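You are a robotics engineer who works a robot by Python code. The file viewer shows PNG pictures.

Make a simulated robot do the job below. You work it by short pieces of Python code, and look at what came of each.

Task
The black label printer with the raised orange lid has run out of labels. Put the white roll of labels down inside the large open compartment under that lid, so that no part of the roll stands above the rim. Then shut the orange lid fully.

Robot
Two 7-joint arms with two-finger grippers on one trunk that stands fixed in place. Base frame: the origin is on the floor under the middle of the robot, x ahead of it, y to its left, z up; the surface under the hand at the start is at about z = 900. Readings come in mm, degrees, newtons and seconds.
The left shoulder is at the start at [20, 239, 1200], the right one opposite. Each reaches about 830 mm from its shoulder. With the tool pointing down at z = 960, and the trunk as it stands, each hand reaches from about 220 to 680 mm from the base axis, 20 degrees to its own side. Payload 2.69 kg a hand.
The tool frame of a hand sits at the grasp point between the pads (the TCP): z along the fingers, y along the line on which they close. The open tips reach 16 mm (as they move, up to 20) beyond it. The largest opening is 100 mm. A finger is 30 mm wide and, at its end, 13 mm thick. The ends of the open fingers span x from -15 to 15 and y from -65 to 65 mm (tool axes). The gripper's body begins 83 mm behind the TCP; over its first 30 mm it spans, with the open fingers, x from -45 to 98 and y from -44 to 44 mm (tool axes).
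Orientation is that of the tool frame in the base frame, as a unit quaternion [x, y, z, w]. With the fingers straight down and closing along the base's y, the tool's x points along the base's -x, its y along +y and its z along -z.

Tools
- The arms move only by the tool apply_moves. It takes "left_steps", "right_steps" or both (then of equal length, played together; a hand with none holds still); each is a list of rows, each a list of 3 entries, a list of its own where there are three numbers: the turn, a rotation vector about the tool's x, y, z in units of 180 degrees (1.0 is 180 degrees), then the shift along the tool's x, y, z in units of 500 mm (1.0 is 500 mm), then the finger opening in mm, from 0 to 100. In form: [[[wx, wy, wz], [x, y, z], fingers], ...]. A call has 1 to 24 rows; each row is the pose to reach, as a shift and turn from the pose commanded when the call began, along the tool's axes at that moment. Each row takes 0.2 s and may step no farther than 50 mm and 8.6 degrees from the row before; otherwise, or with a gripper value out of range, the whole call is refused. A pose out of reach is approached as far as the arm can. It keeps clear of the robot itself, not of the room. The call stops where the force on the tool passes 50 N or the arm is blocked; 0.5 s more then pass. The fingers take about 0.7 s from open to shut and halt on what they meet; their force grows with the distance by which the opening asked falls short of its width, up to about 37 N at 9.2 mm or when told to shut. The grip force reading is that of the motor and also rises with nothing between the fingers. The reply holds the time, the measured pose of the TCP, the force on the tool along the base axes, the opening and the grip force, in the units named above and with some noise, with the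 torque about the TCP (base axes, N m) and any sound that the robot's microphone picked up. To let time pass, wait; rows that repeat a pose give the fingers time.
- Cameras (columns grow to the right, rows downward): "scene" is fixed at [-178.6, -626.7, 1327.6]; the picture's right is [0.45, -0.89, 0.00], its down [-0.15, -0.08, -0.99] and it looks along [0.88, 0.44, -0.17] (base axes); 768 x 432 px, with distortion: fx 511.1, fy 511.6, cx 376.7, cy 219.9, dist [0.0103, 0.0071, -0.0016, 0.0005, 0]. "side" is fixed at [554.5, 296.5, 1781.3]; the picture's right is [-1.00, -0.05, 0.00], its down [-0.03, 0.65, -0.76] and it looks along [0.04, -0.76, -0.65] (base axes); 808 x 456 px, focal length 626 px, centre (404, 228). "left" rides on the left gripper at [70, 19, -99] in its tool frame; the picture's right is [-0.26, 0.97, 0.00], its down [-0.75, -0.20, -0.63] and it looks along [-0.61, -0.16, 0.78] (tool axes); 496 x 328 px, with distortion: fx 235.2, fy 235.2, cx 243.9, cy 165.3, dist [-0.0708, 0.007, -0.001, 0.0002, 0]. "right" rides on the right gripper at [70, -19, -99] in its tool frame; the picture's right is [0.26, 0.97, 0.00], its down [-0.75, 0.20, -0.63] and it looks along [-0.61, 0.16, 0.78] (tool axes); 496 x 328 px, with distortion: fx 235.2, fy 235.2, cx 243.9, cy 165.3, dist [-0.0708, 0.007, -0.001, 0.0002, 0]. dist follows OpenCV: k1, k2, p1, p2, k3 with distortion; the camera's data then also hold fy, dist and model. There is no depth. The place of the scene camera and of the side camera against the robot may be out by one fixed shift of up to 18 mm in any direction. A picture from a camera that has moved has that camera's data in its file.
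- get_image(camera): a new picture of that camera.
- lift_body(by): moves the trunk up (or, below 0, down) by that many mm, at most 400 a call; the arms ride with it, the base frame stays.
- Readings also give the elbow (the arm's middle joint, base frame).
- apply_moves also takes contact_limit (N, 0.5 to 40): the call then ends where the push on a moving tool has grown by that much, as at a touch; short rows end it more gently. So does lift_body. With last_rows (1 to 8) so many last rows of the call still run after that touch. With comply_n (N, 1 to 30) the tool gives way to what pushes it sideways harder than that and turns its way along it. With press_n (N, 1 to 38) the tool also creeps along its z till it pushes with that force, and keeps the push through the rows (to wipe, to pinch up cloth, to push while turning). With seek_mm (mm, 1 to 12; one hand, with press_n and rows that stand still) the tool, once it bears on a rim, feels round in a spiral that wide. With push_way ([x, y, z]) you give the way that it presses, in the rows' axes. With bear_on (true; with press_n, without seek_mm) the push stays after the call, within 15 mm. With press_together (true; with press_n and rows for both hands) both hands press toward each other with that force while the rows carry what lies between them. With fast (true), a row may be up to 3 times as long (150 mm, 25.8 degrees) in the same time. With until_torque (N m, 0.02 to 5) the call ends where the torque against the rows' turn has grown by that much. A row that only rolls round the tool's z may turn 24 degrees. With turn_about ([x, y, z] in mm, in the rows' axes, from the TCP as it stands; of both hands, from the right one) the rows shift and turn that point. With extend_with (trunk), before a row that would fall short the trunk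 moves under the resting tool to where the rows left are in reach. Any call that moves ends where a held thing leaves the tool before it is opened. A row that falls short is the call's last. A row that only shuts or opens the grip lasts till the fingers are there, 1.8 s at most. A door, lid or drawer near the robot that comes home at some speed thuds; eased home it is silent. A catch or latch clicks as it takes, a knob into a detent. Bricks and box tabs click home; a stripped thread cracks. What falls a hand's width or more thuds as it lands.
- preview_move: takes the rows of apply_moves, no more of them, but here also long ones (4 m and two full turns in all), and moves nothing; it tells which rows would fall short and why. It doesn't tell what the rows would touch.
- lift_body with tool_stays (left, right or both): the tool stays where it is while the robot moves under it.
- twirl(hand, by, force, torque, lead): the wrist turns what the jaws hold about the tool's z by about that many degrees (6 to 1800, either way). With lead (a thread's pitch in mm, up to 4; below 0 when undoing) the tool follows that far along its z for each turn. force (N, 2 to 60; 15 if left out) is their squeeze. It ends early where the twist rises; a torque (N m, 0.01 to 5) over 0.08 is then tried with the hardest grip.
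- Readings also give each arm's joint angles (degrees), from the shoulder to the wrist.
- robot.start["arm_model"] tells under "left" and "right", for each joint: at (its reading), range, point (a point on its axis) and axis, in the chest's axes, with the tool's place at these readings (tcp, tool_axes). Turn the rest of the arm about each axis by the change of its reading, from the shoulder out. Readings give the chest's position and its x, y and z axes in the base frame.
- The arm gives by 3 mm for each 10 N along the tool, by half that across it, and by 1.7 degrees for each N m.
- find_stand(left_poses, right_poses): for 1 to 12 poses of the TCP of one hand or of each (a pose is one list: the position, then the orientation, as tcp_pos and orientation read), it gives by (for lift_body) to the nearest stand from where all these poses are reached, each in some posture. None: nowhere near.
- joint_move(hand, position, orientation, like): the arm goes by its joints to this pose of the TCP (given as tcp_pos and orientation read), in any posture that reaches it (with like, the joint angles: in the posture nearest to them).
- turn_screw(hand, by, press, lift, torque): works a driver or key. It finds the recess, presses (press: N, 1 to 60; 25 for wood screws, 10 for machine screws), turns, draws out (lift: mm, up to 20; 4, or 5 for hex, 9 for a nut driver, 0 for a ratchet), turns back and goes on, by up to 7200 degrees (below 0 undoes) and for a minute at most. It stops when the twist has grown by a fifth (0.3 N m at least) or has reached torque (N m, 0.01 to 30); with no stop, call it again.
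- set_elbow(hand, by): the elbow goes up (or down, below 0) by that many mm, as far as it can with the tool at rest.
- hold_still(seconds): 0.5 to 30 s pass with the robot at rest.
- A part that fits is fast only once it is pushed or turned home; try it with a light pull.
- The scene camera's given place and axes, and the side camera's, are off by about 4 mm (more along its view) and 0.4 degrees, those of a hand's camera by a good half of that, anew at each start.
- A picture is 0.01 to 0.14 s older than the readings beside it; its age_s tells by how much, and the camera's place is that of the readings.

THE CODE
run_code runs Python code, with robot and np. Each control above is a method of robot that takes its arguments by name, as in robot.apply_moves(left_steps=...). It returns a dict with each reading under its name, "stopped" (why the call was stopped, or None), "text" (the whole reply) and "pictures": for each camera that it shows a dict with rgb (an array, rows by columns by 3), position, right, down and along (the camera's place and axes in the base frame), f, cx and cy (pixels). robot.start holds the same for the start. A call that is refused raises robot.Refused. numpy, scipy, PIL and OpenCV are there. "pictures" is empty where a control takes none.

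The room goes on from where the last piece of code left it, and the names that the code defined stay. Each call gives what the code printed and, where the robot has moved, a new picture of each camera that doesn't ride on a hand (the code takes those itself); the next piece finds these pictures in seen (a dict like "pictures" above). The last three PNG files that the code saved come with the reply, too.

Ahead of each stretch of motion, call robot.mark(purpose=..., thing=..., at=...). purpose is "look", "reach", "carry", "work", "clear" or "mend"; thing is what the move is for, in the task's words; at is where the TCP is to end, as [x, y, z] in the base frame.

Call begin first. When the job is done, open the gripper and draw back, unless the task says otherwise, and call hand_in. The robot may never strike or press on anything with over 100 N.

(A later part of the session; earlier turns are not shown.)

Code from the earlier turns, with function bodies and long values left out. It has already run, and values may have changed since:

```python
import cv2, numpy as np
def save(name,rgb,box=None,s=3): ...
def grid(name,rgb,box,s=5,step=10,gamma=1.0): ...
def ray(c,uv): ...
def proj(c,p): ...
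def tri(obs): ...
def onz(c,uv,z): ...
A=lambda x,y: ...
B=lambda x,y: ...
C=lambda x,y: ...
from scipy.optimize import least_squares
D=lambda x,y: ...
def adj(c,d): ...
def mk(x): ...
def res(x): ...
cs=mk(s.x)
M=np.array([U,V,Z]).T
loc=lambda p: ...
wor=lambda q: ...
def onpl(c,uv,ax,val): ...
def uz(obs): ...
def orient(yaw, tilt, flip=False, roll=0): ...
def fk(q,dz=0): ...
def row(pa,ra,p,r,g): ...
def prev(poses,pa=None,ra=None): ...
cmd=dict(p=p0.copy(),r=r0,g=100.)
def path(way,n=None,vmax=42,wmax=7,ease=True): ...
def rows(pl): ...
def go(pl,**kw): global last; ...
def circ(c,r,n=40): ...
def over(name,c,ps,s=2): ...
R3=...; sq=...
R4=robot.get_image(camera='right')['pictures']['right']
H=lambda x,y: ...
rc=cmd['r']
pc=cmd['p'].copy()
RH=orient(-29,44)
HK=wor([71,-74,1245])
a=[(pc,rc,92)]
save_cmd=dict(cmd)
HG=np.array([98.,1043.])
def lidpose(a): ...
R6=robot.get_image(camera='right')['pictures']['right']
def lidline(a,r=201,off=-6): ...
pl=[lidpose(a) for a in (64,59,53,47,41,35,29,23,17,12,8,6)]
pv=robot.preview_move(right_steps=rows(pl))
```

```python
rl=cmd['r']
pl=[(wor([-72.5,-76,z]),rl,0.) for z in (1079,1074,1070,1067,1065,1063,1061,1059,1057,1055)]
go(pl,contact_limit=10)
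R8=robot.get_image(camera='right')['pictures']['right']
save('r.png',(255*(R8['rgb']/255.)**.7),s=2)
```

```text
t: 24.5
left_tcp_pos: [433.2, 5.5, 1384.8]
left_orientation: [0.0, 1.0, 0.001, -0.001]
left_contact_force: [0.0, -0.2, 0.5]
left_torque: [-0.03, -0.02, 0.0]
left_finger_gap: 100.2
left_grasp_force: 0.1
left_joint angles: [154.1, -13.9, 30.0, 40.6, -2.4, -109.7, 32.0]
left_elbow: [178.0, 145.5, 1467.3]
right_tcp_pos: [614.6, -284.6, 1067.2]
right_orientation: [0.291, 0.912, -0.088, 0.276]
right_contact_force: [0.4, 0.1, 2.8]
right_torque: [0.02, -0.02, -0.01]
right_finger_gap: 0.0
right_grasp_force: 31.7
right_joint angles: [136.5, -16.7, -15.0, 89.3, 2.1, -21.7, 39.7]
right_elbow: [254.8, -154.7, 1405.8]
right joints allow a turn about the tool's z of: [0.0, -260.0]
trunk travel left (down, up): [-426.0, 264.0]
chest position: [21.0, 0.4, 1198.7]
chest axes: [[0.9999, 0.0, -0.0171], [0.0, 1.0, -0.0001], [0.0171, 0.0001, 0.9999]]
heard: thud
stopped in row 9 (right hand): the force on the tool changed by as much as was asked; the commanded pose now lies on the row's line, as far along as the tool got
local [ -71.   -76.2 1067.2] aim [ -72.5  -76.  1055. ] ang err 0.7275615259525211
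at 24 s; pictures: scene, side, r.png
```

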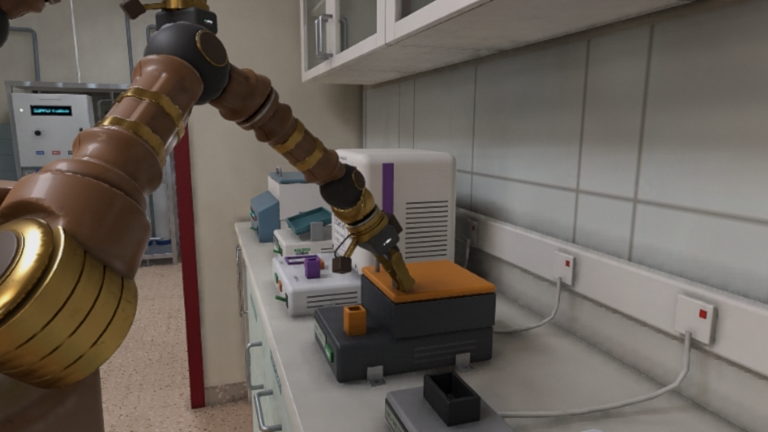

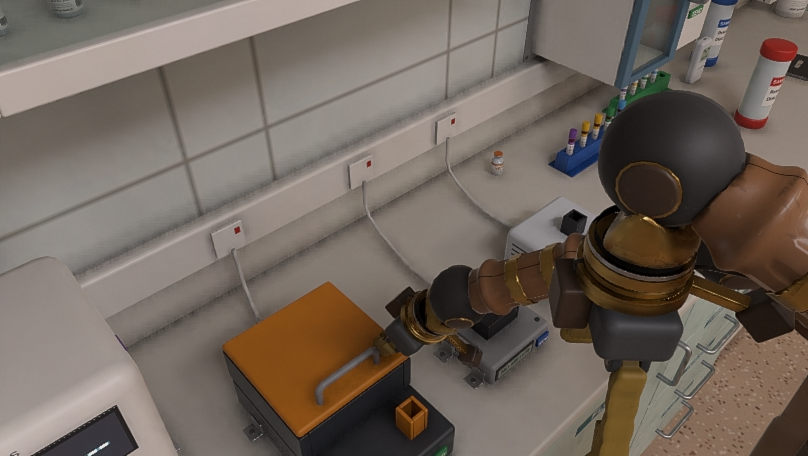

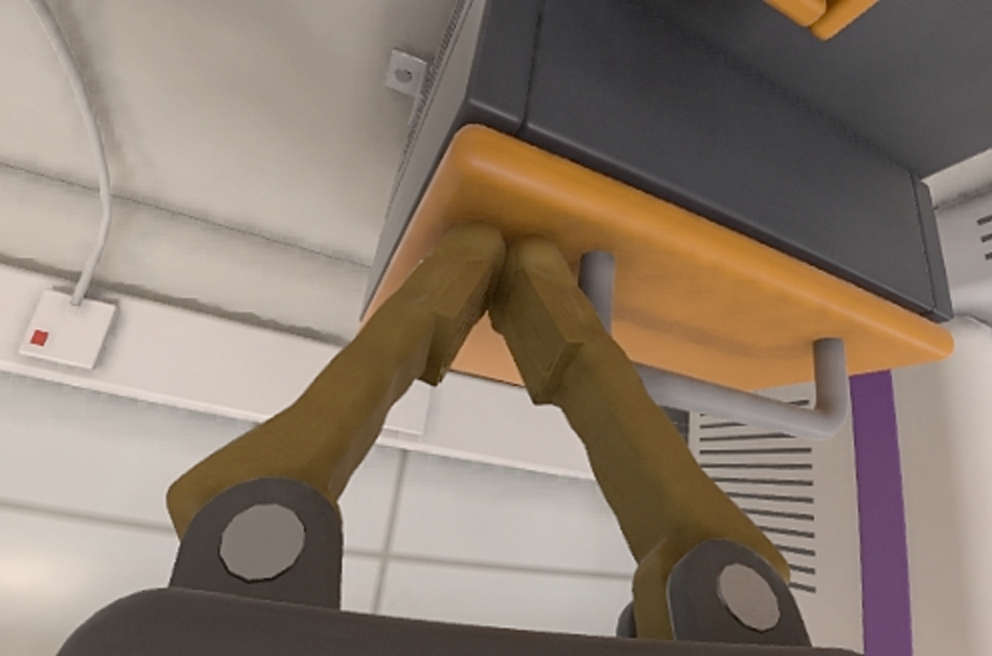

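```python
END=wor([-150,-115,1210])
robot.mark(purpose='clear',thing='orange lid',at=list(map(float,END)))
before=seen['scene']['rgb'].copy()
pl=path([(wor([-92,-84,1120]),rl,0),(END,orient(-32,36),100)],vmax=36)
pv=robot.preview_move(right_steps=rows(pl));print(pv['text'])
# elbow room against the resting left hand
qn=np.array(last['right_joint angles']);print(fk(qn)[0][[3,5,7]])
for p,r,g in pl:
    def f(q):
        ps,rr=fk(q);return np.r_[ps[7]-p,200*(r.inv()*rr).as_rotvec(),.02*(q-qn)]
    qn=least_squares(f,qn).x;print(fk(qn)[0][3],fk(qn)[0][5],g)
if 'every row' in pv['text']:
    go(pl)
    S9=robot.get_image(camera='scene')['pictures']['scene'];R9=robot.get_image(camera='right')['pictures']['right']
    save('a.png',255*(np.vstack([before[245:345,345:510],S9['rgb'][245:345,345:510]])/255.)**.7,s=5)
    save('r.png',(255*(R9['rgb']/255.)**.7),s=2)
```

```text
every row is in reach
[[ 254.5 -153.9 1405.6]
 [ 499.8 -218.  1247.1]
 [ 595.2 -284.  1078.1]]
[ 264.1 -159.5 1396.5] [ 518.9 -217.1 1250.8] 0.0
[ 251.6 -158.2 1410.5] [ 511.6 -213.9 1273.5] 0.0
[ 233.5 -154.7 1427.6] [ 499.  -208.8 1300.8] 1.1152521560787358
[ 210.7 -150.5 1445.6] [ 480.6 -203.2 1328.2] 18.64280681334511
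[ 186.2 -146.5 1461.4] [ 459.5 -198.2 1351.3] 50.00300508529756
[ 165.3 -143.3 1472.5] [ 440.6 -194.3 1367.5] 81.00465286918755
[ 152.9 -141.4 1478.1] [ 429.3 -192.1 1375.8] 100.0
t: 26.4
left_tcp_pos: [433.4, 5.3, 1384.7]
left_orientation: [0.0, 1.0, 0.001, -0.001]
left_contact_force: [-0.2, 0.5, 0.2]
left_torque: [0.01, -0.03, -0.02]
left_finger_gap: 100.2
left_grasp_force: 0.0
left_joint angles: [154.1, -14.0, 30.0, 40.6, -2.4, -109.7, 32.0]
left_elbow: [178.0, 145.5, 1467.3]
right_tcp_pos: [533.0, -256.2, 1210.5]
right_orientation: [0.261, 0.916, -0.082, 0.294]
right_contact_force: [-0.1, 0.7, 1.1]
right_torque: [0.02, 0.0, 0.01]
right_finger_gap: 99.5
right_grasp_force: 0.0
right_joint angles: [164.4, -16.8, -6.9, 103.2, -2.5, -31.2, 36.7]
right_elbow: [133.2, -148.3, 1490.7]
right joints allow a turn about the tool's z of: [30.0, -250.0]
trunk travel left (down, up): [-426.0, 264.0]
chest position: [21.0, 0.2, 1198.7]
chest axes: [[0.9999, 0.0, -0.0172], [0.0, 1.0, 0.0], [0.0172, 0.0, 0.9999]]
local [-148.7 -114.  1210.5] aim [-150. -115. 1210.] ang err 0.5595301712032708
at 26 s; pictures: scene, side, a.png, r.png
```

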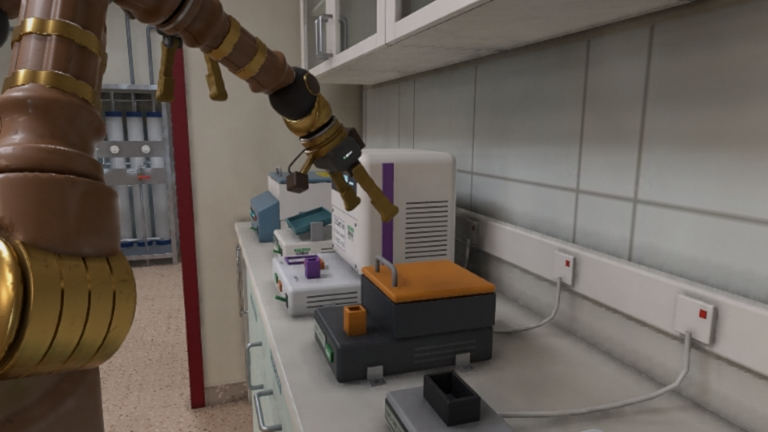

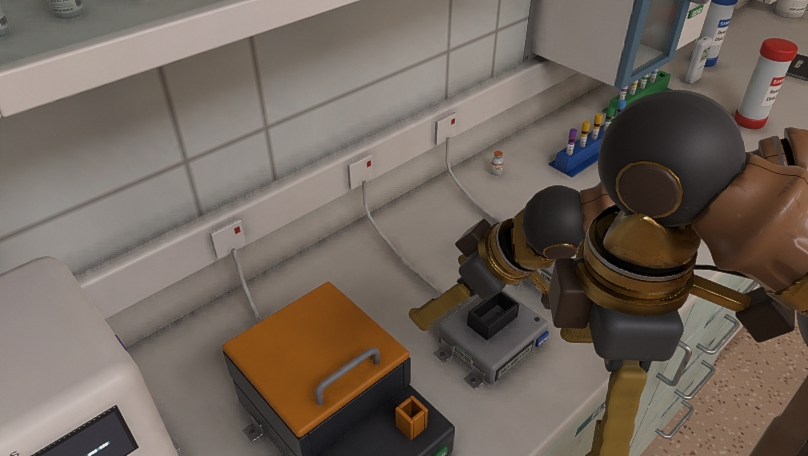

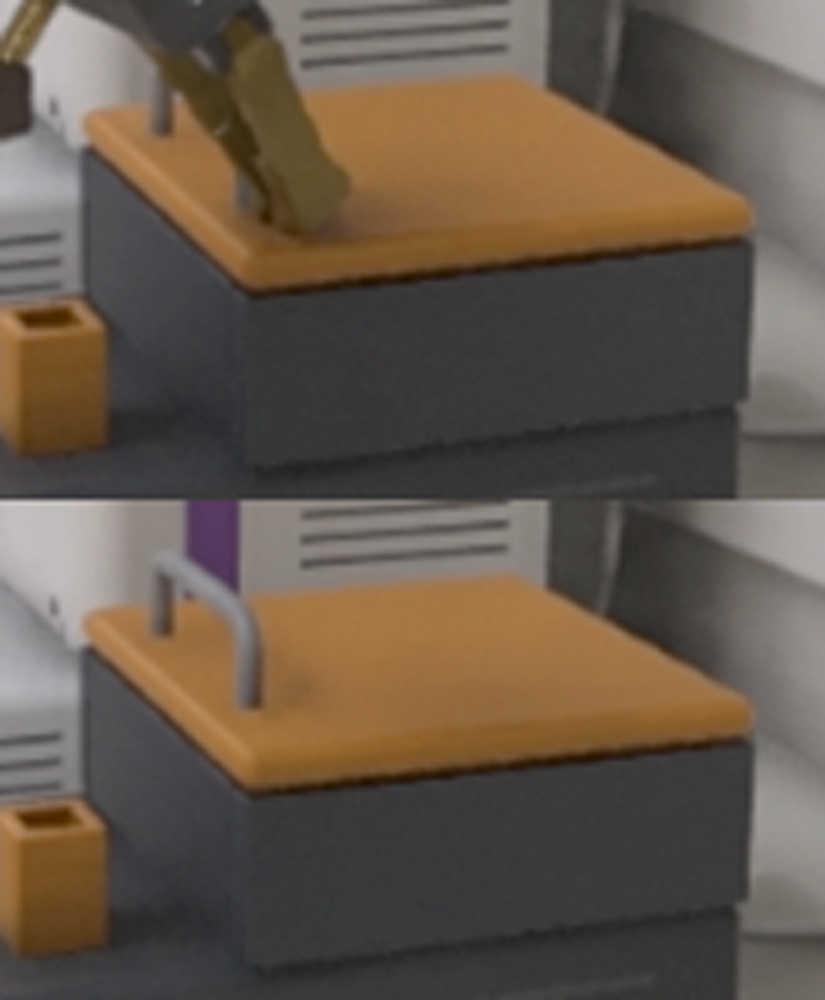

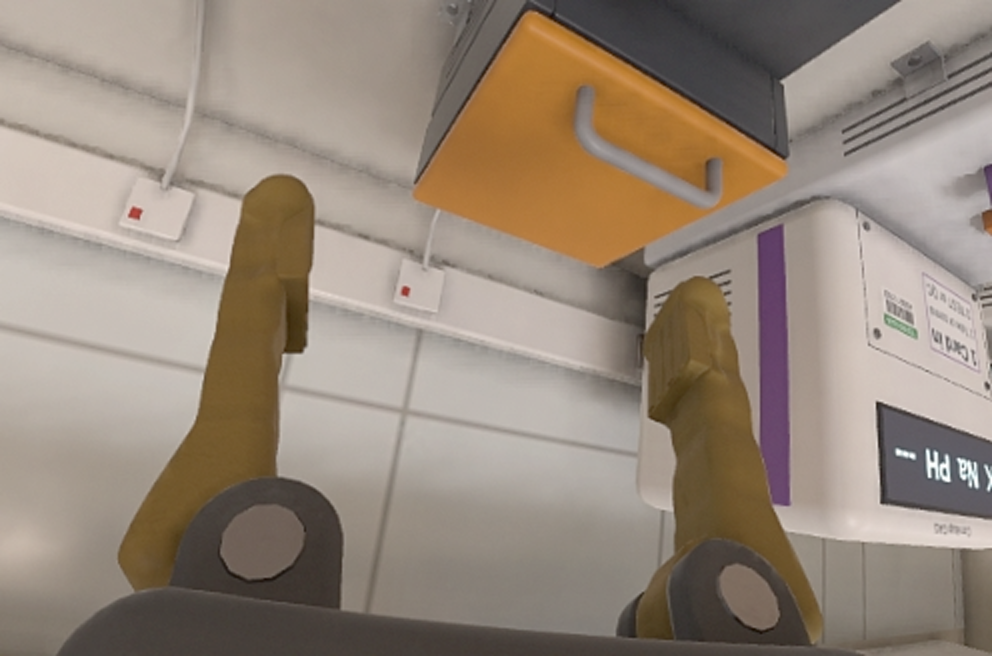

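Request:
hand_in()

```text
Handed in.
```

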